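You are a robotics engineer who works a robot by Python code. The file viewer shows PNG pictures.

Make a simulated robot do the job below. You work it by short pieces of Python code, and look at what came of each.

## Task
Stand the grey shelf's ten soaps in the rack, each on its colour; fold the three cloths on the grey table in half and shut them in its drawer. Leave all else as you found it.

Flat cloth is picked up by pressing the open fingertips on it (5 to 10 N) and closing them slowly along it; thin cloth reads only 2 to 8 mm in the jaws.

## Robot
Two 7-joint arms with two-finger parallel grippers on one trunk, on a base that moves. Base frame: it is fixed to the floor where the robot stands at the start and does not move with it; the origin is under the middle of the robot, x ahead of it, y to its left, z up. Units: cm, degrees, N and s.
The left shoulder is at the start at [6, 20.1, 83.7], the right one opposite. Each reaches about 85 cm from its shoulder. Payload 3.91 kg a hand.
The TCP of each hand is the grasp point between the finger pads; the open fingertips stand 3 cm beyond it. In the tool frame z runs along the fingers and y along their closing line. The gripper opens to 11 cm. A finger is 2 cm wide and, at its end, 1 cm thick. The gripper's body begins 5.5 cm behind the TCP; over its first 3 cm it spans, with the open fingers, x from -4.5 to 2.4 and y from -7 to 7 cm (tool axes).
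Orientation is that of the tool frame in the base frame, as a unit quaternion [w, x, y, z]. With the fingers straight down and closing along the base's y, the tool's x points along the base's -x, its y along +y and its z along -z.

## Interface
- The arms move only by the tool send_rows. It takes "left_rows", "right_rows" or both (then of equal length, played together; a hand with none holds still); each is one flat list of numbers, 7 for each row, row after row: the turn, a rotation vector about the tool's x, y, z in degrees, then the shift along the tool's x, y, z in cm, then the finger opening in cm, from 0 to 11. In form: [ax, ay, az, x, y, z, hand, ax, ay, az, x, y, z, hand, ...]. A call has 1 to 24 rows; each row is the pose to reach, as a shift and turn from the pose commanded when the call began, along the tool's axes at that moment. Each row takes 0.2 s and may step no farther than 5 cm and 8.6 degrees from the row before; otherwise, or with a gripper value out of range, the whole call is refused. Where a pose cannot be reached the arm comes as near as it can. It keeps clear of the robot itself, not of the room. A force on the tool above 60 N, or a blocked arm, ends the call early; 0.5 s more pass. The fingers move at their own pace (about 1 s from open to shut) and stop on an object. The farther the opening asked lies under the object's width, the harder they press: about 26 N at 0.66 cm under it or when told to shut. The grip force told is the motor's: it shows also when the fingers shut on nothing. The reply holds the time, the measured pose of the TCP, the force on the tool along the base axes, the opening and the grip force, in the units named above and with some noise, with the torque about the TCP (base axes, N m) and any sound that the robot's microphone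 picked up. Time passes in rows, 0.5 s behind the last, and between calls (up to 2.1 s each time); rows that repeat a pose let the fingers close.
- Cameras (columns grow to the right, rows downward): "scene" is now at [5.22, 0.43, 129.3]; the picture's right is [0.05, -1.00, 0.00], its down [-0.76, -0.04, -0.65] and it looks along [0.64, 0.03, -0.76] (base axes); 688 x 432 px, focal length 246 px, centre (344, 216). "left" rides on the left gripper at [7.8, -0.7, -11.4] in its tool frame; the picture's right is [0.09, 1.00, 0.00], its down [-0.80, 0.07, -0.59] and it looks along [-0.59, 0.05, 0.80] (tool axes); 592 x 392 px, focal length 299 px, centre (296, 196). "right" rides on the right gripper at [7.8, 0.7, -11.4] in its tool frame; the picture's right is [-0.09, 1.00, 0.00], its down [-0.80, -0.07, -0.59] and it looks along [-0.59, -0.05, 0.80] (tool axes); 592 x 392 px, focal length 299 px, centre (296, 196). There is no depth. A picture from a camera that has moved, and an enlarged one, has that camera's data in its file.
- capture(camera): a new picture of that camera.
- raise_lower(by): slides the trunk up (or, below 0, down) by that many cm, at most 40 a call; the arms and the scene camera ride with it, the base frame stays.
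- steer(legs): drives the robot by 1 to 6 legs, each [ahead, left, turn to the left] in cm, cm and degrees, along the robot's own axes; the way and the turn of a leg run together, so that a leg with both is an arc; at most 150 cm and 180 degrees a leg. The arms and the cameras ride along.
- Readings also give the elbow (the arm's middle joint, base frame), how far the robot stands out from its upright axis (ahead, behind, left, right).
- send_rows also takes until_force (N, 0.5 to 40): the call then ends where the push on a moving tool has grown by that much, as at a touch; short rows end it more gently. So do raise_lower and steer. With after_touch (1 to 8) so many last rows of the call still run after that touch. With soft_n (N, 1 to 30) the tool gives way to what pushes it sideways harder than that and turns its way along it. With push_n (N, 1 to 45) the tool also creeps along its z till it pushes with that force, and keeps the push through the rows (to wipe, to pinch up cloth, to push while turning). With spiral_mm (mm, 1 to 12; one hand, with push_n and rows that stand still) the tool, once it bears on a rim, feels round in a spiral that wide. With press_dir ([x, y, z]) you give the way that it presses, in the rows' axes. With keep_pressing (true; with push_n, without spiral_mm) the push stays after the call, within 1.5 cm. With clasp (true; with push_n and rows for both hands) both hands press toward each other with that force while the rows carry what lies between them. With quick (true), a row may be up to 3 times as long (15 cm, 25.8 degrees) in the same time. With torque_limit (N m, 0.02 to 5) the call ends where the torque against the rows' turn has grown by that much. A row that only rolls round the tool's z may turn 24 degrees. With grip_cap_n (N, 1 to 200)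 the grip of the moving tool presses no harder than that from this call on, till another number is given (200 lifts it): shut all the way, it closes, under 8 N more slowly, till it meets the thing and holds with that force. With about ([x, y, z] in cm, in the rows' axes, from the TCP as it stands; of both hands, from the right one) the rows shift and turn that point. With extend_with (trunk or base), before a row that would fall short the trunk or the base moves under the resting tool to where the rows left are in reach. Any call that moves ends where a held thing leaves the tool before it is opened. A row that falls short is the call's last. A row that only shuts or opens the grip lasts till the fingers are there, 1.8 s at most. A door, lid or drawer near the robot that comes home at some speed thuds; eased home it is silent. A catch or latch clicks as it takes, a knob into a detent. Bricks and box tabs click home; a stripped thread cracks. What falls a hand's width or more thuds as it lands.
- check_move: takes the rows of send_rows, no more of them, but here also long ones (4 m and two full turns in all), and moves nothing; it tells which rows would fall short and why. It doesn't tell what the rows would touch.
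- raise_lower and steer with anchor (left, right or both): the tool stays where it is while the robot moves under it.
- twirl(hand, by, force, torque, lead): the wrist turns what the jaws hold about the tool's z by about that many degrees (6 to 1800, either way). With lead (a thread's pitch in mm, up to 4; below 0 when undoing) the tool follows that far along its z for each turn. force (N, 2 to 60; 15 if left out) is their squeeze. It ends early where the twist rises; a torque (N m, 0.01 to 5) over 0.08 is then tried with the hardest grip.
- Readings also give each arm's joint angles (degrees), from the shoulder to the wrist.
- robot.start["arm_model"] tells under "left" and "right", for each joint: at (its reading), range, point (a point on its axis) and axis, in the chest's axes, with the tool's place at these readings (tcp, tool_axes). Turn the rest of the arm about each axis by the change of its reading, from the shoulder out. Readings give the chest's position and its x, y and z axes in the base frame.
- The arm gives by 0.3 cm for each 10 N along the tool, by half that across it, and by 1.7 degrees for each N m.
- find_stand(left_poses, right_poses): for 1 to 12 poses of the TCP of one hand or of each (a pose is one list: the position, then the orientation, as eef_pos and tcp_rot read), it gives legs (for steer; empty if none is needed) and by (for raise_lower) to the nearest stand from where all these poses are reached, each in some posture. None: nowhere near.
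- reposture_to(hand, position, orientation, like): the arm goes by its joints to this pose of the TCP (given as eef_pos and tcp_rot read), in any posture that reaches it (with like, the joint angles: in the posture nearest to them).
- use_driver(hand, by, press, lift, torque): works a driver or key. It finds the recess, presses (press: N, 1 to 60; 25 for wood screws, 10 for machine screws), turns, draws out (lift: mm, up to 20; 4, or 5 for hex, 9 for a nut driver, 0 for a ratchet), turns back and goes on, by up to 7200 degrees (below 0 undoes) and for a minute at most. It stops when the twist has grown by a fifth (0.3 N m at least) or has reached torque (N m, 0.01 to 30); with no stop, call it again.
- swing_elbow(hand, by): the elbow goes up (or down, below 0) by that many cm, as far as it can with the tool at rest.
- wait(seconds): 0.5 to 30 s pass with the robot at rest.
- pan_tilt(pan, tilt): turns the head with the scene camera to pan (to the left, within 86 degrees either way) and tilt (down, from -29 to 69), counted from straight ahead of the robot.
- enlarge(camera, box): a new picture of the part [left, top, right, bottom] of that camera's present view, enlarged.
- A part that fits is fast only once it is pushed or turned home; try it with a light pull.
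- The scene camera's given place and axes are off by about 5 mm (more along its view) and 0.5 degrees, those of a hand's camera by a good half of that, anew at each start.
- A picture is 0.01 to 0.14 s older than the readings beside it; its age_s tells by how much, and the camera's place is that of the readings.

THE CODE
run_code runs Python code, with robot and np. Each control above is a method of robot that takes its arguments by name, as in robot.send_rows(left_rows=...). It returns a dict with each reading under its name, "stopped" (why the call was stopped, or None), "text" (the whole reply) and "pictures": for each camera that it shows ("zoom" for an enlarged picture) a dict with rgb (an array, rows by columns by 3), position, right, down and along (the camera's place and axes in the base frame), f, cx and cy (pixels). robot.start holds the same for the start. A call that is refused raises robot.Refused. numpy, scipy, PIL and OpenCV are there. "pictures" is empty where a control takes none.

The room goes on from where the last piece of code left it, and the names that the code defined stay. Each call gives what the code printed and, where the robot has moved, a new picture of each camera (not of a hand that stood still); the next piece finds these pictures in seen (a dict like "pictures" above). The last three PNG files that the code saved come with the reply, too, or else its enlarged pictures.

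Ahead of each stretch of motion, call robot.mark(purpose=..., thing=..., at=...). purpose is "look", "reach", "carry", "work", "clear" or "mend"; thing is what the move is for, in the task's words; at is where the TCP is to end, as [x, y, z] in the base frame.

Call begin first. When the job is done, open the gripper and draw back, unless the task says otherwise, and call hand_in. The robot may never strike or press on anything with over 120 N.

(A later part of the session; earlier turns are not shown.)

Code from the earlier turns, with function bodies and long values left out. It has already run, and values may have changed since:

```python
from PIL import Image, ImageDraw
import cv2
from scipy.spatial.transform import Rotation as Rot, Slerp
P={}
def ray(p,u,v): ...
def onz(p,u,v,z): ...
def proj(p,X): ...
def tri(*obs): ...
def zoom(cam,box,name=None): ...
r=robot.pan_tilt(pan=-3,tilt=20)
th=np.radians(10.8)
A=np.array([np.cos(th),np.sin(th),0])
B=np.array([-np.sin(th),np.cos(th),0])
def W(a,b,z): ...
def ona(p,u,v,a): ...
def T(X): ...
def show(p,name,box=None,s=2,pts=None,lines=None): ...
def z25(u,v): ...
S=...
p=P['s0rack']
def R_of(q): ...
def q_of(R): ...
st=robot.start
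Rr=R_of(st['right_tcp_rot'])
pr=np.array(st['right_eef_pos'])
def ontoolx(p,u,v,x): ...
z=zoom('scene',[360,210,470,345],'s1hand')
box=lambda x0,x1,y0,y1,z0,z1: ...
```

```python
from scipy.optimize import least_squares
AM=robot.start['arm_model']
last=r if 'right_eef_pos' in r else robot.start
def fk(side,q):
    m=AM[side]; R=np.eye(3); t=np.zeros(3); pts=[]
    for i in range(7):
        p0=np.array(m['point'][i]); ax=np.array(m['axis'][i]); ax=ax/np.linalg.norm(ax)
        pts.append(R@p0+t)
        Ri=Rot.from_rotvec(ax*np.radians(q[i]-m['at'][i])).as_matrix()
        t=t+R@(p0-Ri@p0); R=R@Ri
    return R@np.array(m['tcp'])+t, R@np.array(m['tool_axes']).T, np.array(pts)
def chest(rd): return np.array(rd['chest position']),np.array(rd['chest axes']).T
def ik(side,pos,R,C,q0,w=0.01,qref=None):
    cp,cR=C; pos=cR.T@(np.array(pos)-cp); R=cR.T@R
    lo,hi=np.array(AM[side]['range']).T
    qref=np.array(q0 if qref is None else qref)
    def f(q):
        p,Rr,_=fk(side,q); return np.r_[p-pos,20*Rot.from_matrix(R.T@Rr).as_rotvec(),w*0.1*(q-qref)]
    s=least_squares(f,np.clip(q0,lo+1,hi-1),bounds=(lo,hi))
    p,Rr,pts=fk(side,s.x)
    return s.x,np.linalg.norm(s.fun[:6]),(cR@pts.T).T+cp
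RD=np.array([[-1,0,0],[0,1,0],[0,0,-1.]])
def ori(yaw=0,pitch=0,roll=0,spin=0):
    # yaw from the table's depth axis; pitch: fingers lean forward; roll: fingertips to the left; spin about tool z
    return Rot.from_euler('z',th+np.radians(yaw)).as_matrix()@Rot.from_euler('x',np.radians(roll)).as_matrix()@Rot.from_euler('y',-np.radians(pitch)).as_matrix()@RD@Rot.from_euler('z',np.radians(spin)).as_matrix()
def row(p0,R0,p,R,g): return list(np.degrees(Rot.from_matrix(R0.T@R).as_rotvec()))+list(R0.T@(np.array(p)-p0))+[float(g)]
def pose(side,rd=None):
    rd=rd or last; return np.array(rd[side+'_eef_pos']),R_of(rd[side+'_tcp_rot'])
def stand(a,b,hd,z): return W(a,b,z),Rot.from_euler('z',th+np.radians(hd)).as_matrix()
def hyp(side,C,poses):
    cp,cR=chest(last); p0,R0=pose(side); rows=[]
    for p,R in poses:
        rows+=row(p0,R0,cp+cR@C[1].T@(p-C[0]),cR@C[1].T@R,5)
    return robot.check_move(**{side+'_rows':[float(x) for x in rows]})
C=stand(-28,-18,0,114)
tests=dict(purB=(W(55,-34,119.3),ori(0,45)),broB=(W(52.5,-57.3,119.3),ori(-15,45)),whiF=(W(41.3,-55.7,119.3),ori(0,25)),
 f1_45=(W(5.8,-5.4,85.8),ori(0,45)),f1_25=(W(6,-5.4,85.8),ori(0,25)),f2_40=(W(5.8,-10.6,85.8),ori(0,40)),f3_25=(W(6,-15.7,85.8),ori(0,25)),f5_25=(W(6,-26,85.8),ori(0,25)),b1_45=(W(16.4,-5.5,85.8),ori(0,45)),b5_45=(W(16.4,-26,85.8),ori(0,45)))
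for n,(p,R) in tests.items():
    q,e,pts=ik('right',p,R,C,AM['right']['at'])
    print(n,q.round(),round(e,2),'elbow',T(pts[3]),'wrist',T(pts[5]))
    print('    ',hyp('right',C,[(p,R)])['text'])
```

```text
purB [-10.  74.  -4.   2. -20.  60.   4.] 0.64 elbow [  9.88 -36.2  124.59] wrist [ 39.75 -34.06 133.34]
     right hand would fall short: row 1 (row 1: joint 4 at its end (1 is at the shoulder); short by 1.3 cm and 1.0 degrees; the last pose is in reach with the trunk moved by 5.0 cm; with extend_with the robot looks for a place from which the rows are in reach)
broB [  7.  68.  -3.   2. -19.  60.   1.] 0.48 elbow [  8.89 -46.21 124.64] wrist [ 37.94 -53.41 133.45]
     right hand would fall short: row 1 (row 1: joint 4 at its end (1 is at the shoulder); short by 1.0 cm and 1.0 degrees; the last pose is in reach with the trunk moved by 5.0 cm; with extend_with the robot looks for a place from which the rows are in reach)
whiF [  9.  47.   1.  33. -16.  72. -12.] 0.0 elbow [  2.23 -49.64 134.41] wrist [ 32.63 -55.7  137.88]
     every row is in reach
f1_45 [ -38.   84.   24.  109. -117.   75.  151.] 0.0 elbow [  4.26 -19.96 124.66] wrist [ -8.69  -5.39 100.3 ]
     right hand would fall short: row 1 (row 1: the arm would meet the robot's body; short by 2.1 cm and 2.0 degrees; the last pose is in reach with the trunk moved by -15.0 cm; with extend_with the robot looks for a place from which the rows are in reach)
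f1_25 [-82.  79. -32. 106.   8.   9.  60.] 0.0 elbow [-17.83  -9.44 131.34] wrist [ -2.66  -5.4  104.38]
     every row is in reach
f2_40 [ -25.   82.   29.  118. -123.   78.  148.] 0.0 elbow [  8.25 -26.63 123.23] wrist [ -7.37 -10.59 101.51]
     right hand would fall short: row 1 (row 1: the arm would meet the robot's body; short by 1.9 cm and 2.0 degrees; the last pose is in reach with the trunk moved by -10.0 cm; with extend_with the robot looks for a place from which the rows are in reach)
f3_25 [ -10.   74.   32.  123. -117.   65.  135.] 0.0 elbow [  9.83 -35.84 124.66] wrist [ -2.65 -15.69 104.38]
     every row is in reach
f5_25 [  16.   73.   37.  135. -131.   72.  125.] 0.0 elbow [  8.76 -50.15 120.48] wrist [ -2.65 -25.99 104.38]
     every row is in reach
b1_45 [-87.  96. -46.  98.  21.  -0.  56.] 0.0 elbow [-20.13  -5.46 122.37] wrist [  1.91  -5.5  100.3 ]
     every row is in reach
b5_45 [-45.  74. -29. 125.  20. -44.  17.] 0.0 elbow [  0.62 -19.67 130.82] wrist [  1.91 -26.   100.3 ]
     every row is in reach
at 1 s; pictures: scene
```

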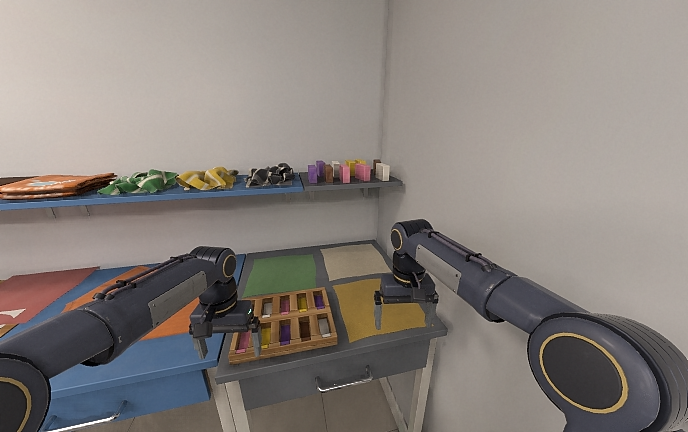

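```python
def ik3(side,pos,R,C,q0=None,j3=0):
    cp,cR=C; pos=cR.T@(np.array(pos)-cp); R=cR.T@R
    lo,hi=np.array(AM[side]['range']).T
    q0=np.array(AM[side]['at'] if q0 is None else q0)
    def f(q):
        p,Rr,_=fk(side,q); return np.r_[p-pos,20*Rot.from_matrix(R.T@Rr).as_rotvec(),0.003*(q[2]-j3),0.0003*(q-q0)]
    s=least_squares(f,np.clip(q0,lo+1,hi-1),bounds=(lo,hi))
    p,Rr,pts=fk(side,s.x)
    return s.x,np.linalg.norm(s.fun[:6]),(cR@pts.T).T+cp
def report(side,C,tests,chk=True):
  for n,(p,R) in tests.items():
    q,e,pts=ik3(side,p,R,C)
    print(n,q.round(),round(e,2),'elbow',T(pts[3]).round(),'wrist',T(pts[5]).round(), hyp(side,C,[(p,R)])['text'][:110] if chk else '')
up=dict(purB=(W(55,-34,119.3),ori(0,35)),broB=(W(52.5,-57.3,119.3),ori(-15,35)),yel3=(W(53,-46,119.3),ori(0,35)),whiF=(W(41.8,-55.7,119.3),ori(0,15)),pin4=(W(43.2,-48.5,119.3),ori(12,15)),purF=(W(44,-29,119.3),ori(0,15)))
dn=dict(f1=(W(6.5,-5.4,85.8),ori(0,15)),f2_35=(W(6,-10.6,85.8),ori(0,35)),f3=(W(6.5,-15.7,85.8),ori(0,15)),f5=(W(6.5,-26,85.8),ori(0,15)),b1=(W(16.6,-5.5,85.8),ori(0,35)),b5=(W(16.6,-26,85.8),ori(0,35)),b3=(W(17,-16,85.8),ori(0,15)))
for z in (114,108):
    print('up',z); report('right',stand(-29,-20,20,z),up)
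for z in (108,100,92):
    print('dn',z); report('right',stand(-29,-20,20,z),dn)
```

```text
up 114
purB [  9.  55.  -0.  21. -24.  65.   7.] 0.0 elbow [ 13. -38. 131.] wrist [ 43. -34. 136.] every row is in reach
broB [ 29.  51.  -0.  18. -19.  66.   1.] 0.0 elbow [ 11. -47. 130.] wrist [ 41. -54. 136.] every row is in reach
yel3 [ 20.  46.  -0.  31. -17.  60.  -4.] 0.0 elbow [ 10. -44. 133.] wrist [ 41. -46. 136.] every row is in reach
whiF [ 30.  37.  -0.  37. -14.  81. -13.] 0.0 elbow [  6. -49. 136.] wrist [ 36. -56. 139.] every row is in reach
pin4 [ 23.  38.  -0.  38. -14.  81. -18.] 0.0 elbow [  7. -46. 136.] wrist [ 38. -50. 139.] every row is in reach
purF [  2.  45.  -0.  39. -24.  81.  16.] 0.0 elbow [  9. -37. 136.] wrist [ 39. -29. 139.] every row is in reach
up 108
purB [  7.  60.  -0.   2. -24.  77.   3.] 0.85 elbow [ 14. -36. 123.] wrist [ 42. -34. 135.] right hand would fall short: row 1 (row 1: joint 4 at its end (1 is at the shoulder); short by 2.2 cm and 2.0 
broB [ 27.  54.  -0.   2. -19.  77.  -1.] 1.08 elbow [ 12. -46. 123.] wrist [ 40. -54. 135.] right hand would fall short: row 1 (row 1: joint 4 at its end (1 is at the shoulder); short by 2.6 cm and 2.0 
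yel3 [ 18.  54.  -0.   4. -16.  79.  -7.] 0.0 elbow [ 13. -42. 124.] wrist [ 41. -46. 136.] every row is in reach
whiF [ 28.  42.  -0.  16. -15.  96. -15.] 0.0 elbow [  9. -48. 128.] wrist [ 36. -56. 139.] every row is in reach
pin4 [ 21.  43.  -0.  19. -15.  96. -20.] 0.0 elbow [  9. -45. 129.] wrist [ 38. -50. 139.] every row is in reach
purF [  0.  49.  -0.  21. -24.  94.  12.] 0.0 elbow [ 10. -35. 129.] wrist [ 39. -29. 139.] every row is in reach
dn 108
f1 [-38.  54.  -1. 112. -60.  33. 112.] 0.0 elbow [  0. -21. 133.] wrist [  1.  -5. 106.] every row is in reach
f2_35 [ -42.   56.    1.  127. -100.   46.  158.] 0.0 elbow [ -1. -19. 132.] wrist [ -6. -11. 103.] every row is in reach
f3 [-27.  45.   0. 129. -83.  29. 126.] 0.0 elbow [  3. -28. 134.] wrist [  1. -16. 106.] every row is in reach
f5 [  -8.   36.    1.  142. -108.   29.  134.] 0.0 elbow [  4. -37. 135.] wrist [  1. -26. 106.] every row is in reach
b1 [-31.  59.   0. 108. -94.  43. 134.] 0.0 elbow [  4. -21. 130.] wrist [  5.  -5. 103.] every row is in reach
b5 [  -1.   42.    1.  136. -135.   44.  150.] 0.0 elbow [  7. -37. 132.] wrist [  5. -26. 103.] every row is in reach
b3 [-15.  46.  -0. 114. -69.  29.  96.] 0.0 elbow [  6. -31. 132.] wrist [ 12. -16. 106.] every row is in reach
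dn 100
f1 [-41.  42.  -0. 111. -45.  42.  97.] 0.0 elbow [ -3. -26. 129.] wrist [  1.  -5. 106.] every row is in reach
f2_35 [-47.  40.   0. 128. -81.  46. 137.] 0.0 elbow [ -5. -26. 130.] wrist [ -6. -11. 103.] every row is in reach
f3 [-32.  30.  -0. 129. -55.  36.  98.] 0.0 elbow [ -3. -34. 131.] wrist [  1. -16. 106.] every row is in reach
f5 [-16.  16.  -0. 141. -64.  31.  91.] 0.0 elbow [ -5. -42. 131.] wrist [  1. -26. 106.] every row is in reach
b1 [-35.  47.  -0. 108. -79.  45. 118.] 0.0 elbow [  0. -25. 127.] wrist [  5.  -5. 103.] every row is in reach
b5 [  -8.   24.    0.  136. -111.   35.  127.] 0.0 elbow [ -1. -40. 130.] wrist [  5. -26. 103.] every row is in reach
b3 [-19.  34.  -0. 114. -50.  37.  78.] 0.0 elbow [  1. -35. 128.] wrist [ 12. -16. 106.] every row is in reach
dn 92
f1 [-44.  33.  -0. 107. -35.  53.  86.] 0.0 elbow [ -5. -30. 123.] wrist [  1.  -5. 106.] every row is in reach
f2_35 [-51.  27.   0. 124. -64.  52. 116.] 0.0 elbow [ -8. -33. 124.] wrist [ -6. -11. 103.] every row is in reach
f3 [-36.  18.  -0. 123. -39.  49.  82.] 0.0 elbow [ -7. -39. 124.] wrist [  1. -16. 106.] every row is in reach
f5 [-23.   1.   0. 135. -40.  47.  69.] 0.0 elbow [-12. -47. 124.] wrist [  1. -26. 106.] every row is in reach
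b1 [-38.  37.  -0. 105. -65.  50. 102.] 0.0 elbow [ -3. -29. 122.] wrist [  5.  -5. 103.] every row is in reach
b5 [-15.   9.  -0. 132. -78.  37.  94.] 0.0 elbow [ -8. -45. 124.] wrist [  5. -26. 103.] every row is in reach
b3 [-23.  24.  -0. 109. -39.  49.  67.] 0.0 elbow [ -3. -38. 123.] wrist [ 12. -16. 106.] every row is in reach
at 1 s; pictures: scene
```

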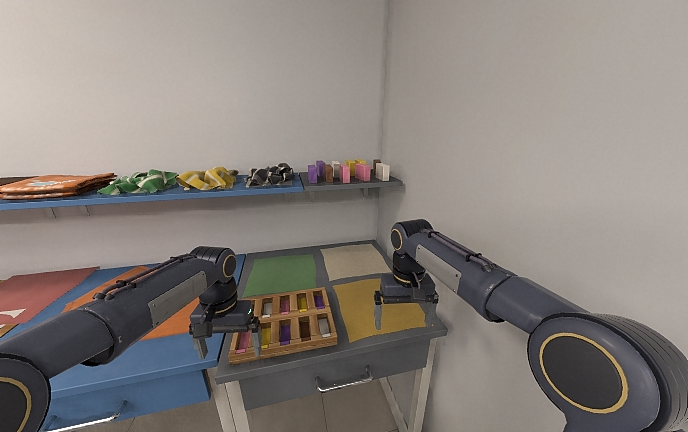

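```python
def rep(rd,side='right'):
    global last
    last=rd
    sides=['left','right'] if side=='both' else [side]
    print('t',rd['time'],'stopped:',rd['stopped'],'| chest',T(rd['chest position']),'base',rd['robot x, y, heading'])
    for s in sides:
        p,R=pose(s,rd)
        print(' ',s,'T',T(p),'gap',rd[s+'_finger_gap'],'grip',rd[s+'_grasp_force'],'F',rd[s+'_wrist_force'],'Tq',rd[s+'_torque'],'q',np.round(rd[s+'_joint angles']),'elb',T(rd[s+'_elbow']).round())
    known=('time','left_','right_','trunk travel','robot x','stands out','chest','head pan')
    for l in rd['text'].split('\n'):
        if l and not l.startswith(known): print('   >>',l)
    return rd
robot.mark(purpose='reach',thing='soaps on the grey shelf',at=[52,-16.9,121.5])
r=rep(robot.raise_lower(by=29.5),'both')
P['s2']=robot.capture(camera='scene')['pictures']['scene']
zoom('scene',[295,205,410,277],'s2soap')
P['r2']=robot.capture(camera='right')['pictures']['right']
P['l2']=robot.capture(camera='left')['pictures']['left']
zoom('scene',[215,340,345,422],'s2rack')
```

```text
t 5.4 stopped: None | chest [-52.19 -17.1  113.12] base [-0.13, -0.26, -0.1]
  left T [  0.55  -3.75 117.81] gap 11.0 grip 0.0 F [0.3, 0.4, 0.0] Tq [-0.06, 0.04, 0.0] q [-10.  23.  -2.  79. -19.  81.  11.] elb [-28.   8. 143.]
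  right T [ -4.4  -43.51 121.49] gap 11.0 grip 0.0 F [0.1, 0.1, -0.3] Tq [-0.02, 0.02, 0.0] q [-17.  30.  -2.  67. -19.  89.  16.] elb [-36. -46. 142.]
at 5 s; pictures: scene, right, left, 064_zoom.png, 067_zoom.png
```

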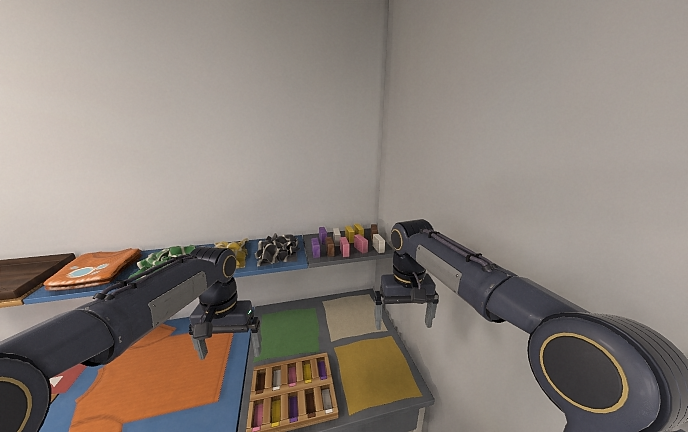

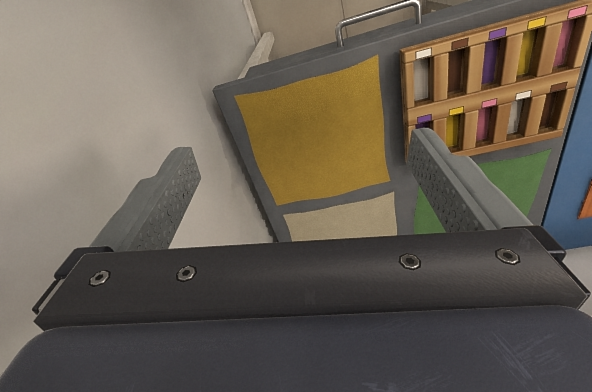

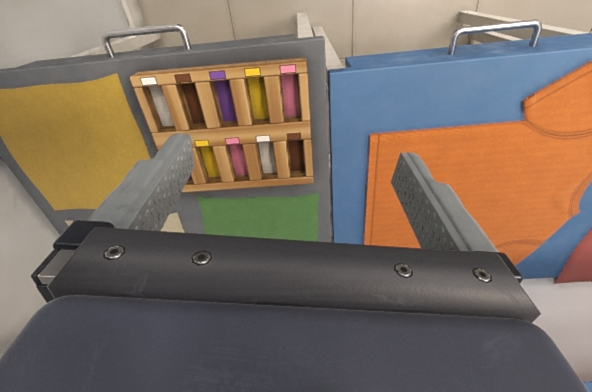

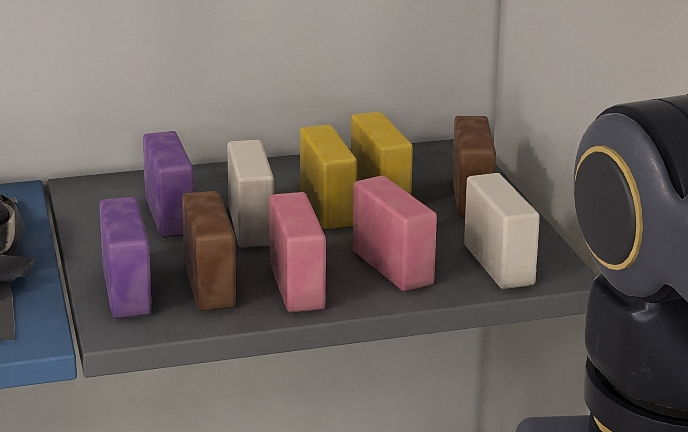

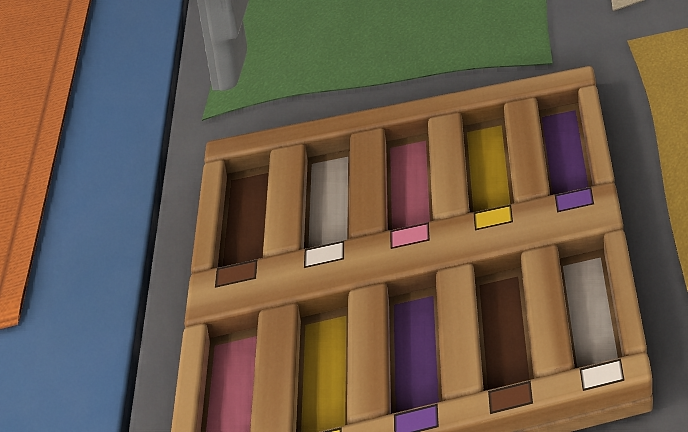

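```python
zoom('scene',[235,280,440,432],'s2tab')
zoom('right',[392,0,592,170],'r2rack')
zoom('left',[120,45,340,205],'l2rack')
for k in ('s2tab','r2rack','l2rack'): show(P[k],k+'.png',s=2)
```

```text
at 5 s; pictures: s2tab.png, r2rack.png, l2rack.png
```

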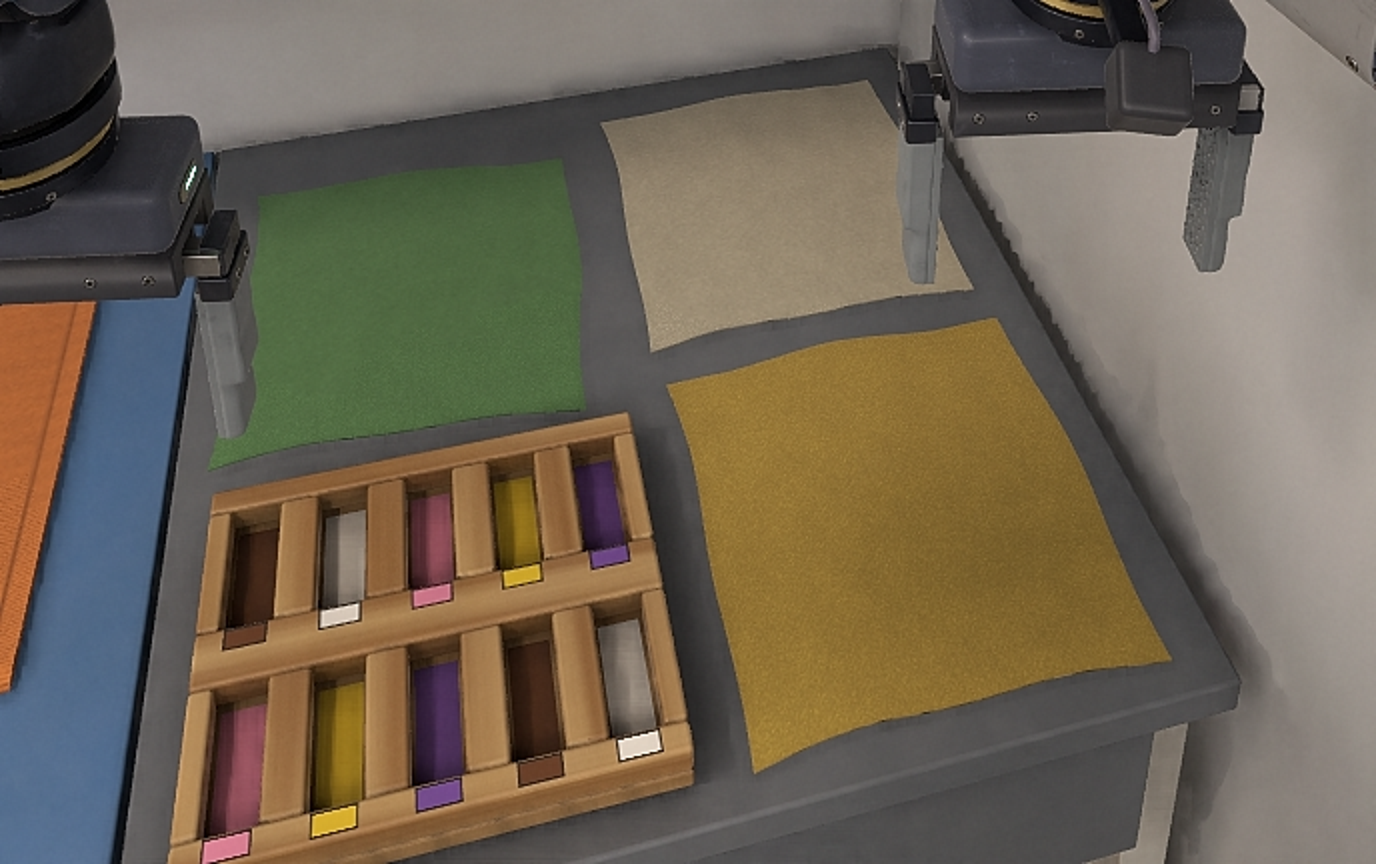

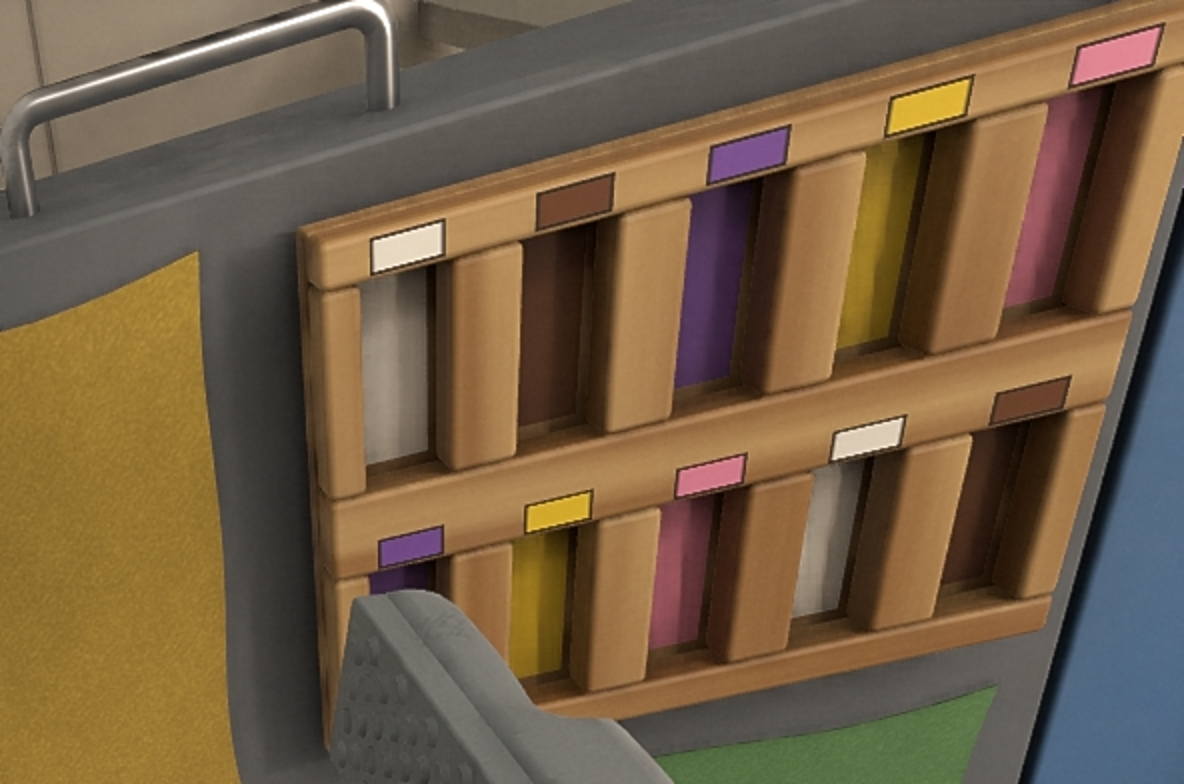

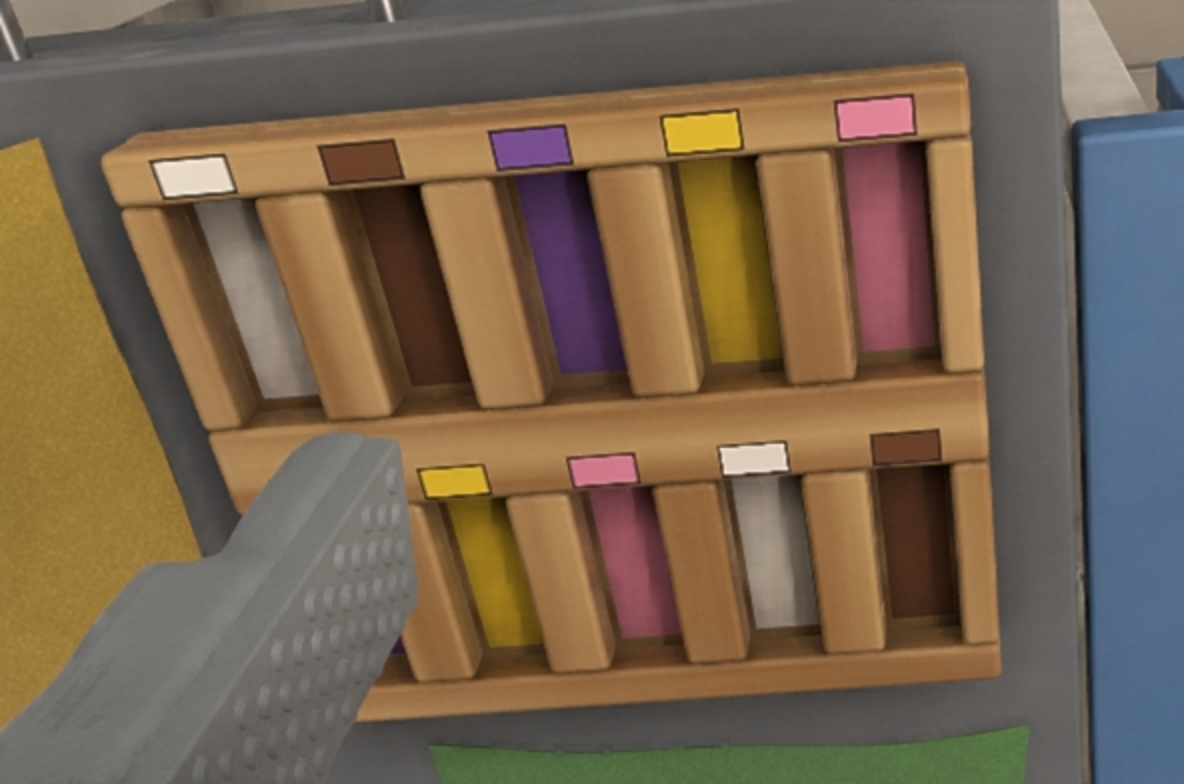

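```python
from scipy import ndimage as ndi
def centroid(p,u,v,tol=28,win=45):
    im=cv2.GaussianBlur(p['rgb'].astype(np.float32),(0,0),0.8)
    u0,v0=int(u),int(v); c=im[v0-1:v0+2,u0-1:u0+2].reshape(-1,3).mean(0)
    m=np.linalg.norm(im-c,axis=2)<tol
    w=np.zeros_like(m); w[max(0,v0-win):v0+win,max(0,u0-win):u0+win]=1
    lab,_=ndi.label(m&w); m=ndi.binary_fill_holes(lab==lab[v0,u0])
    ys,xs=np.nonzero(m); uu,vv=xs.mean()+.5,ys.mean()+.5
    return (uu,vv) if np.hypot(uu-u,vv-v)<2.0 else (u,v)
OBS=[]  # (picture, point, u, v)
def add(pk,d,s=1,cen=False):
    for n,(u,v) in d.items():
        u,v=u/s,v/s
        if cen and len(n)==2: u,v=centroid(P[pk],u,v)
        OBS.append((pk,n,u,v))
add('s2tab',dict(f1=(226,847),f2=(333,821),f3=(439,794),f4=(541,769),f5=(640,745),b1=(244,636),b2=(339,615),b3=(432,595),b4=(522,575),b5=(609,555),yFL=(755,773),yFR=(1171,659),yBR=(996,319),yBL=(667,385),eFL=(651,352),eFR=(974,289),eBR=(868,81),eBL=(601,124),gFL=(209,469),gFR=(584,409),gBR=(562,160),gBL=(260,198)),2,True)
add('r2rack',dict(f5=(407,246),f4=(575,201),f3=(749,154),f2=(929,106),f1=(1117,55),b5=(411,546),b4=(558,512),b3=(711,475),b2=(868,438),b1=(1030,400),yFL=(198,251),gFL=(997,685)),2,True)
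add('l2rack',dict(f5=(192,176),f4=(360,161),f3=(530,147),f2=(702,132),f1=(875,117),b4=(454,481),b3=(603,469),b2=(754,458),b1=(906,446),yFL=(41,137),gFL=(1030,725),gFR=(429,745)),2,True)
add('s2rack',dict(f3=(416,418),f4=(510,397),f5=(602,375),b1=(236,273),b2=(324,254),b3=(410,235),b4=(493,217),b5=(574,199)),1,True)
add('s0rack',dict(f1=(104,319),f3=(326,300),f4=(434,290),f5=(542,282),b2=(219,169),b3=(318,161),b4=(417,153),b5=(515,146),yFL=(663,329),yBL=(585,41)),1,True)
add('s1rack',dict(f1=(119,356),f3=(358,313),f4=(471,292),f5=(581,272),b2=(256,168),b3=(357,152),b4=(455,137),b5=(550,122)),1,True)
add('l0z',dict(f1=(435,216),f4=(82,241)),1,True)
add('r0z',dict(f5=(545,213),yFL=(385,200)),1,True)
add('r0z2',dict(yFR=(165,242)))
add('r2',dict(yFR=(234.5,96.5),yBR=(278,205),yBL=(389,181),eFL=(394,192),eFR=(283,215)))
add('s1tab',dict(yFL=(381,291),yFR=(588,248),yBL=(338,150),eBL=(308,60),eBR=(433,46),eFL=(331,138),gBL=(145,85),gBR=(290,72),gFL=(115,180)))
add('s0z',dict(yFL=(372,302),yFR=(597,281),yBL=(337,167),eBL=(305,66),eBR=(459,55),eFL=(330,153),gBL=(118,85),gBR=(283,79)))
CAL={c:np.zeros(6) for c in 'srl'}
def cal(p,c,x=None):
    x=CAL[c] if x is None else x
    M=np.array([p['right'],p['down'],p['along']]).T
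    M2=M@Rot.from_rotvec(np.radians(x[:3])).as_matrix()
    q=dict(p); q['position']=np.array(p['position'])+M@x[3:6]; q['right'],q['down'],q['along']=M2.T; return q
def C_(k): return cal(P[k],k[0])
# finger symmetry: the two inner tip corners lie mirrored about the tool's xz plane
TIP={'r':('r0','right',(191,148),(412,129))}
def bundle(extra=None):
    names=sorted({o[1] for o in OBS}); X0=[]
    for n in names: X0.append(tri(*[(P[o[0]],o[2],o[3]) for o in OBS if o[1]==n])[0])
    def f(x):
        cs={c:x[6*i:6*i+6] for i,c in enumerate('srl')}; X=dict(zip(names,x[18:].reshape(-1,3)))
        pc={k:cal(P[k],k[0],cs[k[0]]) for k in {o[0] for o in OBS}}
        res=[]
        for k,n,u,v in OBS:
            p=pc[k]; sg=np.hypot(0.8,p['f']*0.0006)
            res+=list((proj(p,X[n])-[u,v])/sg)
        res+=list(cs['s'][:3]/0.4)+list(cs['s'][3:]/[.4,.4,.7])
        for c in 'rl': res+=list(cs[c][:3]/0.3)+list(cs[c][3:]/[.25,.25,.4])
        for grp in ([n for n in names if len(n)==2],[n for n in names if len(n)==3 and n[0] in 'yeg']):
            zs=np.array([X[n][2] for n in grp]); res+=list((zs-zs.mean())/0.05)
        p=cal(P['r0'],'r',cs['r'])
        a=ontoolx(p,191,148,1.0); b=ontoolx(p,412,129,1.0)
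        res+=[(a[1]+b[1])/0.1,(a[2]-b[2])/0.15]
        return np.array(res)
    s=least_squares(f,np.r_[np.zeros(18),np.ravel(X0)],loss='soft_l1')
    for i,c in enumerate('srl'): CAL[c]=s.x[6*i:6*i+6]; print(c,CAL[c])
    print('rms',np.sqrt(np.mean(s.fun**2)),np.abs(s.fun).max())
    return dict(zip(names,s.x[18:].reshape(-1,3)))
X=bundle()
for n in X: print(n,T(X[n]))
```

```text
s [-0.23 -0.07  0.07 -0.19 -0.37 -0.41]
r [-0.15 -0.18 -0.05 -0.21 -0.02  0.36]
l [ 0.31  0.09 -0.1   0.1  -0.04 -0.23]
rms 1.4983930499751348 21.74709192451148
b1 [13.69 -5.19 83.27]
b2 [ 13.64 -10.4   83.27]
b3 [ 13.56 -15.61  83.26]
b4 [ 13.49 -20.81  83.26]
b5 [ 13.42 -26.02  83.26]
eBL [ 55.24 -32.19  80.15]
eBR [ 55.24 -57.07  80.15]
eFL [ 30.26 -31.87  80.15]
eFR [ 29.98 -56.77  80.14]
f1 [ 3.09 -5.02 83.28]
f2 [  3.01 -10.22  83.27]
f3 [  2.95 -15.44  83.27]
f4 [  2.87 -20.65  83.25]
f5 [  2.78 -25.84  83.28]
gBL [53.11 -3.34 80.15]
gBR [ 51.52 -28.28  80.15]
gFL [27.94 -1.54 80.15]
gFR [ 26.53 -26.43  80.15]
yBL [ 27.14 -32.33  80.14]
yBR [ 26.91 -57.13  80.15]
yFL [  1.85 -31.88  80.13]
yFR [  1.74 -56.7   80.14]
at 5 s; pictures: none, as the robot has not moved
```

```python
show(P['s2soap'],'a.png',(80,100,580,330),3)
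zoom('scene',[300,225,415,297],'s2shelf')
show(P['s2shelf'],'b.png',s=2)
```

```text
at 5 s; pictures: a.png, b.png
```

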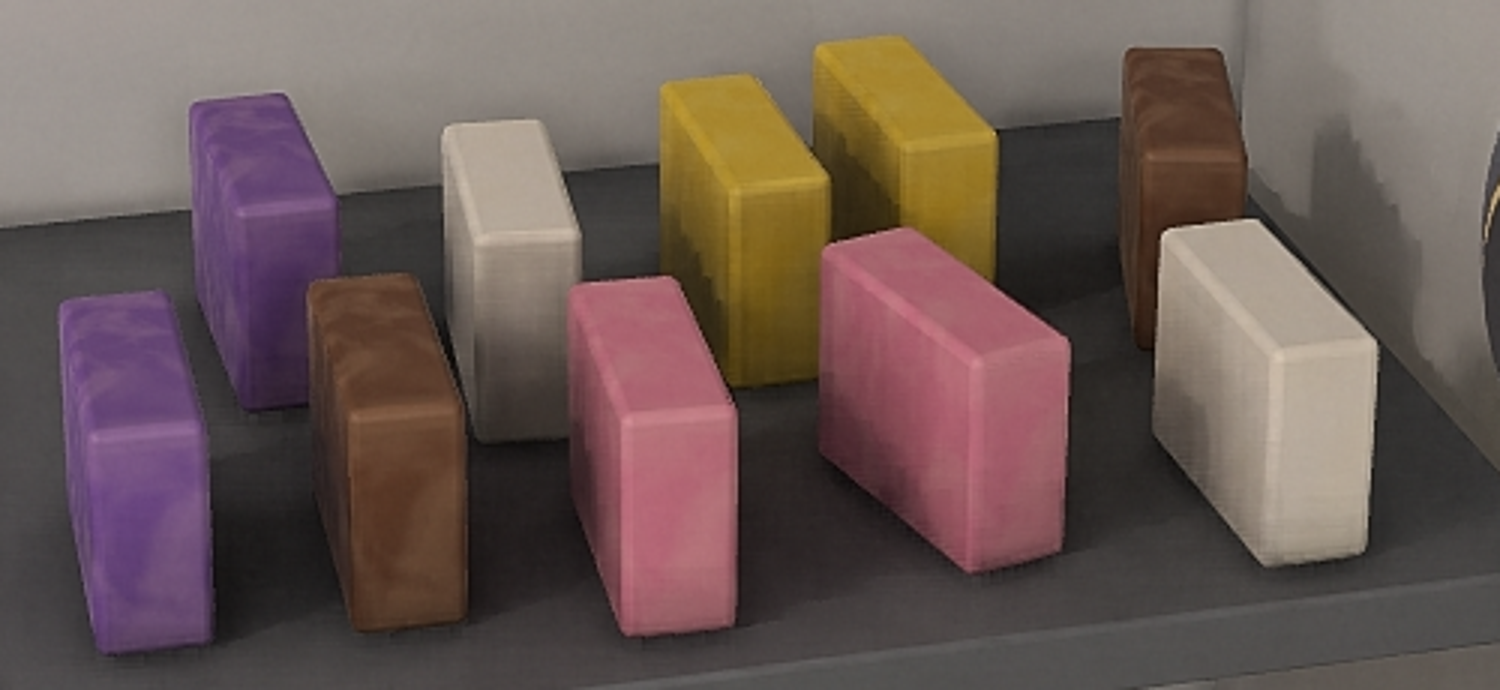

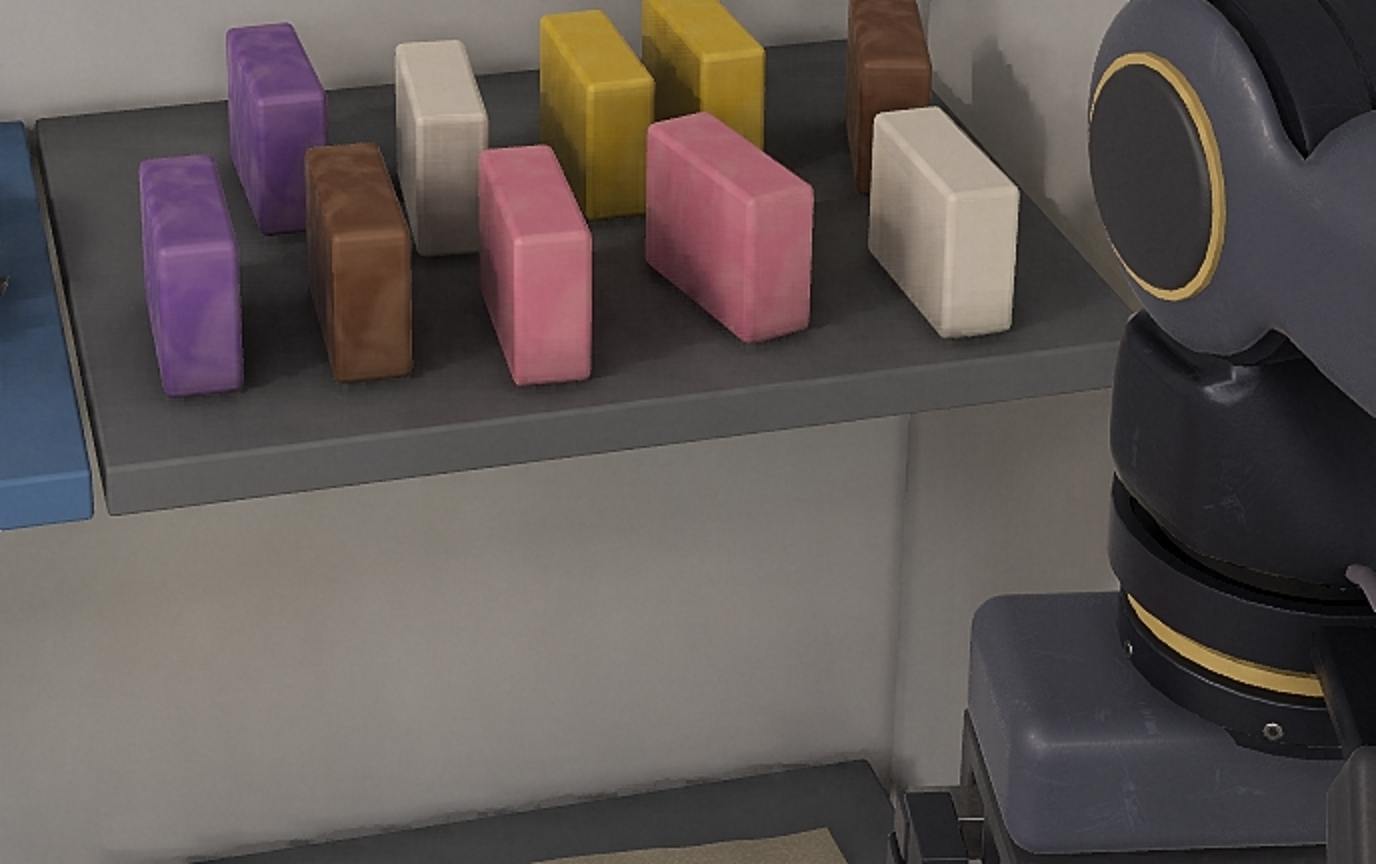

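```python
S2=dict(purF=((157,649),(147,431),(112,294)),broF=((410,628),(406,411),(362,276)),pin3=((680,633),(681,413),(622,279)),pin4=((1017,562),(1022,350),(866,236)),whiF=((1315,561),(1326,350),(1210,224)),
 purB=((295,407),(287,207),(238,96)),whiB=((528,441),(530,239),(492,121)),yel3=((783,383),(783,185),(706,78)),yel4=(None,(952,140),(860,40)),broB=(None,(1196,155),(1172,48)))
z3=lambda u,v:(80+u/3,100+v/3)
names=list(S2); p1,p2=C_('s1soap'),C_('s2soap')
def f(x):
    zs,L,H=x[:3]; res=[]
    for i,n in enumerate(names):
        a,b,ya=x[3+3*i:6+3*i]; d=np.cos(ya)*A+np.sin(ya)*B; c=W(a,b,zs)
        pts=[c-d*(L/2-.08)+[0,0,.06],c-d*(L/2-.08)+[0,0,H-.08],c+d*(L/2-.1)+[0,0,H-.03]]
        for k in range(3):
            if S[n][k] and not(n=='broB' and k==0): res+=list(proj(p1,pts[k])-z25(*S[n][k]))
            if S2[n][k]: res+=list(proj(p2,pts[k])-z3(*S2[n][k]))
    return res
s=least_squares(f,np.r_[114.5,7,5.5,np.tile([48,-42,0],10)],loss='soft_l1')
print(s.x[:3],np.sqrt(np.mean(s.fun**2)))
ZS=s.x[0]; SO={}
for i,n in enumerate(names):
    a,b,ya=s.x[3+3*i:6+3*i]; SO[n]=np.array([a,b,np.degrees(ya)]); print(n,SO[n])
p=C_('s2shelf')
for n,(u,v) in dict(FL=(105,467),BL=(36,120),right1=(1130,312),right2=(940,100),back=(830,43),front=(1110,347)).items(): print(n,T(onz(p,u/2,v/2,ZS)))
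print('FR',T(onz(p1,642,246,ZS)))
for a in (61,62,63): print('corner',T(ona(C_('s2soap'),499,20,a)),T(ona(p,900/2,650/2,a)))
```

```text
[115.13   6.77   5.51] 9.38083067630258
purF [   41.88   -28.63 -1081.18]
broF [   41.46   -34.22 -1082.57]
pin3 [ 33.65 -38.4  155.74]
pin4 [ 40.92 -47.05 734.13]
whiF [  39.48  -54.23 1082.66]
purB [   52.55   -33.3  -1079.13]
whiB [  49.49  -38.8  -725.02]
yel3 [  50.94  -45.01 1081.74]
yel4 [ 52.45 -49.65   3.29]
broB [ 50.08 -56.2  -15.55]
FL [ 34.98 -24.92 115.13]
BL [ 61.48 -25.1  115.13]
right1 [ 36.55 -60.2  115.13]
right2 [ 54.66 -60.32 115.13]
back [ 61.17 -57.97 115.13]
front [ 34.46 -58.51 115.13]
FR [ 34.82 -60.28 115.13]
corner [ 61.   -62.19 125.51] [ 61.   -62.39  84.61]
corner [ 62.   -62.6  125.15] [ 62.   -62.8   83.87]
corner [ 63.   -63.01 124.79] [ 63.   -63.21  83.13]
at 5 s; pictures: none, as the robot has not moved
```

```python
x0=np.r_[115,7,5.5,np.ravel([[*(T(onz(p2,*z3(*S2[n][1]),120.5))[:2]+[3.4,0]),0] for n in names])]
s=least_squares(f,x0,method='lm')
print(s.x[:3],np.sqrt(np.mean(s.fun**2)))
ZS=s.x[0]; SO={}
for i,n in enumerate(names):
    a,b,ya=s.x[3+3*i:6+3*i]; SO[n]=np.array([a,b,np.degrees(ya)]); print(n,SO[n])
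for n,(u,v) in dict(FL=(105,467),BL=(36,120),right1=(1130,312),right2=(940,100),back=(830,43),front=(1110,347)).items(): print(n,T(onz(p,u/2,v/2,ZS)))
print('FR',T(onz(p1,642,246,ZS)))
for n,(u,v) in dict(BR=(888,47),FR=(1240,680),BL=(222,152)).items(): print('table',n,T(onz(C_('s2tab'),u/2,v/2,80)))
```

```text
[115.15   6.86   5.49] 0.6041561992249014
purF [ 41.89 -28.63  -1.24]
broF [ 41.48 -34.22  -2.69]
pin3 [ 39.89 -39.91  -3.14]
pin4 [ 40.95 -47.06  13.71]
whiF [ 39.49 -54.23   2.29]
purB [ 52.57 -33.29   0.53]
whiB [ 49.5  -38.8   -5.14]
yel3 [ 50.95 -45.01   1.52]
yel4 [ 52.48 -49.65   3.04]
broB [ 50.12 -56.21 -15.61]
FL [ 34.95 -24.92 115.15]
BL [ 61.45 -25.09 115.15]
right1 [ 36.53 -60.19 115.15]
right2 [ 54.63 -60.31 115.15]
back [ 61.14 -57.96 115.15]
front [ 34.43 -58.5  115.15]
FR [ 34.76 -60.25 115.15]
table BR [ 59.63 -60.61  80.  ]
table FR [ -0.12 -60.1   80.  ]
table BL [59.73  0.27 80.  ]
at 5 s; pictures: none, as the robot has not moved
```

```python
def up_pose(n,pit):
    a,b,ya=SO[n]; d=np.radians(ya); off=1.5*np.sin(np.radians(pit))
    return W(a-off*np.cos(d),b-off*np.sin(d),120.2),ori(ya,pit)
SL={n:np.array([T(X[n])[0]+4.3,T(X[n])[1]-0.07]) for n in X if len(n)==2}
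def dn_pose(n,pit): return W(SL[n][0]-1.5*np.sin(np.radians(pit)),SL[n][1],86.4),ori(-.9,pit)
for C in (stand(-30,-20,20,113.1),):
    report('right',C,{n+str(pt):up_pose(n,pt) for n,pt in [('purF',0),('pin4',0),('whiF',0),('purF',10),('whiF',10),('purB',25),('purB',30),('yel3',25),('yel4',25),('yel4',30),('broB',25),('broB',30),('whiB',20)]})
    report('right',C,{n+'_'+str(pt):dn_pose(n,pt) for n,pt in [('f1',5),('f3',5),('f4',5),('f5',5),('f5',10),('b3',10),('f2',25),('b1',30),('b2',25),('b4',30),('b5',30)]})
```

```text
purF0 [  2.  62.  -0.   2. -22. 112.  10.] 0.83 elbow [ 13. -33. 128.] wrist [ 41. -29. 140.] right hand would fall short: row 1 (row 1: joint 4, 6 at its end (1 is at the shoulder); short by 1.5 cm and 2
pin40 [ 19.  56.  -0.   2. -21. 113. -23.] 0.39 elbow [ 12. -42. 128.] wrist [ 40. -47. 141.] right hand would fall short: row 1 (row 1: joint 4, 6 at its end (1 is at the shoulder); short by 0.8 cm and 0
whiF0 [ 27.  54.  -0.   2. -20. 113. -19.] 0.55 elbow [ 11. -46. 128.] wrist [ 39. -54. 141.] right hand would fall short: row 1 (row 1: joint 4, 6 at its end (1 is at the shoulder); short by 1.1 cm and 0
purF10 [  1.  47.  -0.  31. -23.  91.  16.] 0.0 elbow [  8. -36. 135.] wrist [ 38. -29. 140.] every row is in reach
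whiF10 [ 28.  37.  -0.  33. -15.  90. -14.] 0.0 elbow [  6. -48. 135.] wrist [ 36. -54. 140.] every row is in reach
purB25 [  7.  62.  -0.   2. -23.  85.   3.] 0.83 elbow [ 13. -35. 127.] wrist [ 42. -33. 138.] right hand would fall short: row 1 (row 1: joint 4 at its end (1 is at the shoulder); short by 1.9 cm and 2.0 
purB30 [  7.  55.  -0.  17. -24.  75.   6.] 0.0 elbow [ 12. -37. 130.] wrist [ 42. -33. 138.] every row is in reach
yel325 [ 18.  58.  -0.   2. -17.  87.  -8.] 0.1 elbow [ 13. -41. 127.] wrist [ 42. -45. 139.] every row is in reach
yel425 [ 23.  57.  -0.   2. -14.  84. -14.] 1.63 elbow [ 13. -44. 126.] wrist [ 41. -50. 138.] right hand would fall short: row 1 (row 1: joint 4 at its end (1 is at the shoulder); short by 4.2 cm and 3.0 
yel430 [ 24.  57.   0.   2. -12.  82. -14.] 0.35 elbow [ 13. -44. 126.] wrist [ 41. -50. 138.] right hand would fall short: row 1 (row 1: joint 4 at its end (1 is at the shoulder); short by 0.5 cm and 0.0 
broB25 [ 27.  56.  -0.   2. -19.  85.   0.] 0.92 elbow [ 12. -46. 127.] wrist [ 40. -53. 138.] right hand would fall short: row 1 (row 1: joint 4 at its end (1 is at the shoulder); short by 2.1 cm and 2.0 
broB30 [ 27.  49.  -0.  15. -20.  75.   2.] 0.0 elbow [ 10. -46. 130.] wrist [ 40. -53. 138.] every row is in reach
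whiB20 [ 11.  60.  -0.   2. -23.  93.   4.] 0.15 elbow [ 13. -38. 127.] wrist [ 42. -38. 139.] every row is in reach
f1_5 [-30.  61.  -1. 104. -45.  30.  92.] 0.0 elbow [  3. -20. 134.] wrist [  5.  -5. 107.] every row is in reach
f3_5 [-19.  52.  -1. 121. -68.  23. 105.] 0.0 elbow [  6. -28. 136.] wrist [  5. -15. 107.] every row is in reach
f4_5 [-10.  48.  -0. 128. -82.  22. 111.] 0.0 elbow [  7. -32. 136.] wrist [  5. -21. 107.] every row is in reach
f5_5 [-27.  49. -30. 133.  -0.  -0.  28.] 0.0 elbow [  2. -26. 138.] wrist [  5. -26. 107.] every row is in reach
f5_10 [  -1.   45.    1.  136. -111.   26.  133.] 0.0 elbow [  7. -36. 136.] wrist [  3. -26. 107.] every row is in reach
b3_10 [-10.  54.  -1. 107. -62.  28.  87.] 0.0 elbow [  8. -30. 134.] wrist [ 14. -16. 107.] every row is in reach
f2_25 [-33.  60.   1. 121. -99.  38. 150.] 0.0 elbow [  2. -20. 134.] wrist [ -2. -10. 105.] every row is in reach
b1_30 [-27.  65.   0. 101. -92.  39. 129.] 0.0 elbow [  5. -20. 131.] wrist [  7.  -5. 104.] every row is in reach
b2_25 [-20.  59.   0. 108. -94.  34. 126.] 0.0 elbow [  7. -24. 133.] wrist [  9. -10. 105.] every row is in reach
b4_30 [  -6.   53.    1.  124. -125.   40.  146.] 0.0 elbow [  9. -32. 133.] wrist [  7. -21. 104.] every row is in reach
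b5_30 [   4.   49.    2.  129. -136.   41.  148.] 0.0 elbow [ 10. -37. 133.] wrist [  7. -26. 104.] every row is in reach
at 5 s; pictures: scene
```

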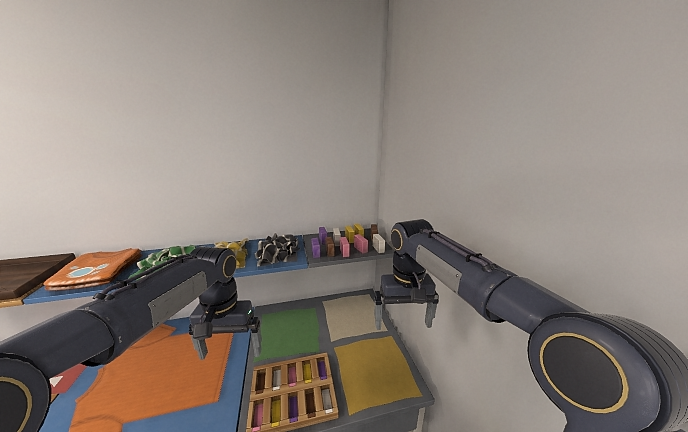

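```python
def leg_to(a,b,hd,rd=None):
    rd=rd or last
    cp,cR=chest(rd); h=np.arctan2(cR[1,0],cR[0,0]); t=th+np.radians(hd)-h
    d=(W(a,b,0)-cp)[:2]; d=np.array([[np.cos(h),np.sin(h)],[-np.sin(h),np.cos(h)]])@d
    if abs(t)>1e-3:
        V=np.array([[np.sin(t),-(1-np.cos(t))],[1-np.cos(t),np.sin(t)]])/t; d=np.linalg.solve(V,d)
    return [round(float(d[0]),2),round(float(d[1]),2),round(float(np.degrees(t)),2)]
L=leg_to(-28.5,-19.5,20); print(L)
robot.mark(purpose='reach',thing='soaps on the grey shelf',at=[float(v) for v in W(26,-18,121.5)])
r=rep(robot.steer(legs=[L]),'both')
print(r['stands out'],r['chest axes'])
robot.mark(purpose='look',thing='soaps and rack',at=r['right_eef_pos'])
r=rep(robot.pan_tilt(pan=-28,tilt=50))
```

```text
[23.71, -4.34, 30.8]
t 7.6 stopped: None | chest [-28.57 -19.52 113.12] base [23.47, 1.95, 30.7]
  left T [ 10.17  18.59 117.81] gap 11.0 grip 0.1 F [0.1, -0.1, -0.7] Tq [0.01, 0.02, 0.0] q [-10.  23.  -2.  79. -19.  81.  11.] elb [-21.  14. 143.]
  right T [ 25.95 -18.13 121.5 ] gap 11.0 grip 0.0 F [0.4, 0.5, -0.4] Tq [-0.05, 0.06, 0.01] q [-17.  29.  -2.  67. -19.  89.  16.] elb [  0. -37. 142.]
[57.0, 29.0, 35.0, 33.0] [[0.8629, 0.5054, -0.0025], [-0.5054, 0.8629, -0.0002], [0.0021, 0.0014, 1.0]]
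t 8.9 stopped: None | chest [-28.63 -19.55 113.12] base [23.45, 1.94, 30.6]
  right T [ 25.86 -18.18 121.54] gap 11.0 grip 0.0 F [0.2, 0.2, -0.1] Tq [-0.03, 0.02, 0.0] q [-17.  29.  -2.  67. -19.  89.  16.] elb [  0. -37. 142.]
at 9 s; pictures: scene, right, left
```

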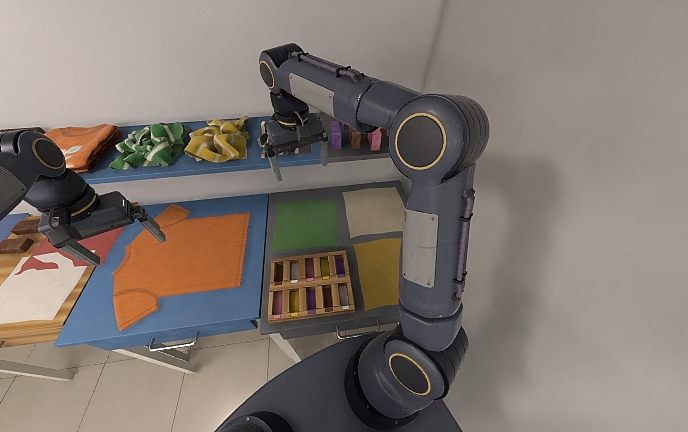

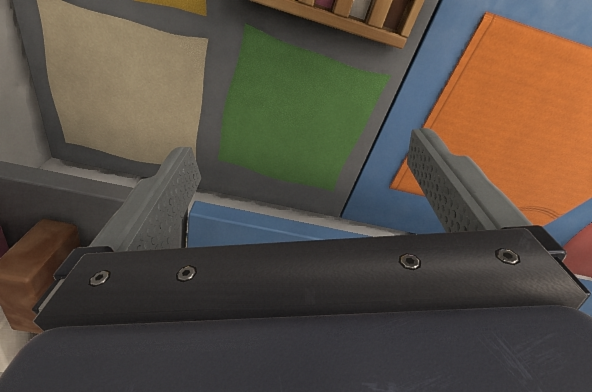

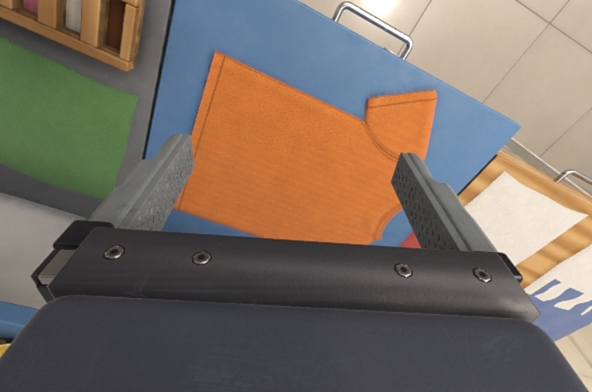

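```python
P['s3']=seen['scene'];P['r3']=seen['right'];P['l3']=seen['left']
zoom('scene',[255,240,375,330],'s3rack')
zoom('scene',[260,175,410,275],'s3cl')
show(C_('s3rack'),'a.png',s=2,pts=X.values())
show(C_('r3'),'b.png',s=2,pts=X.values())
show(C_('s3cl'),'c.png',s=2,pts=X.values())
```

```text
at 9 s; pictures: a.png, b.png, c.png
```

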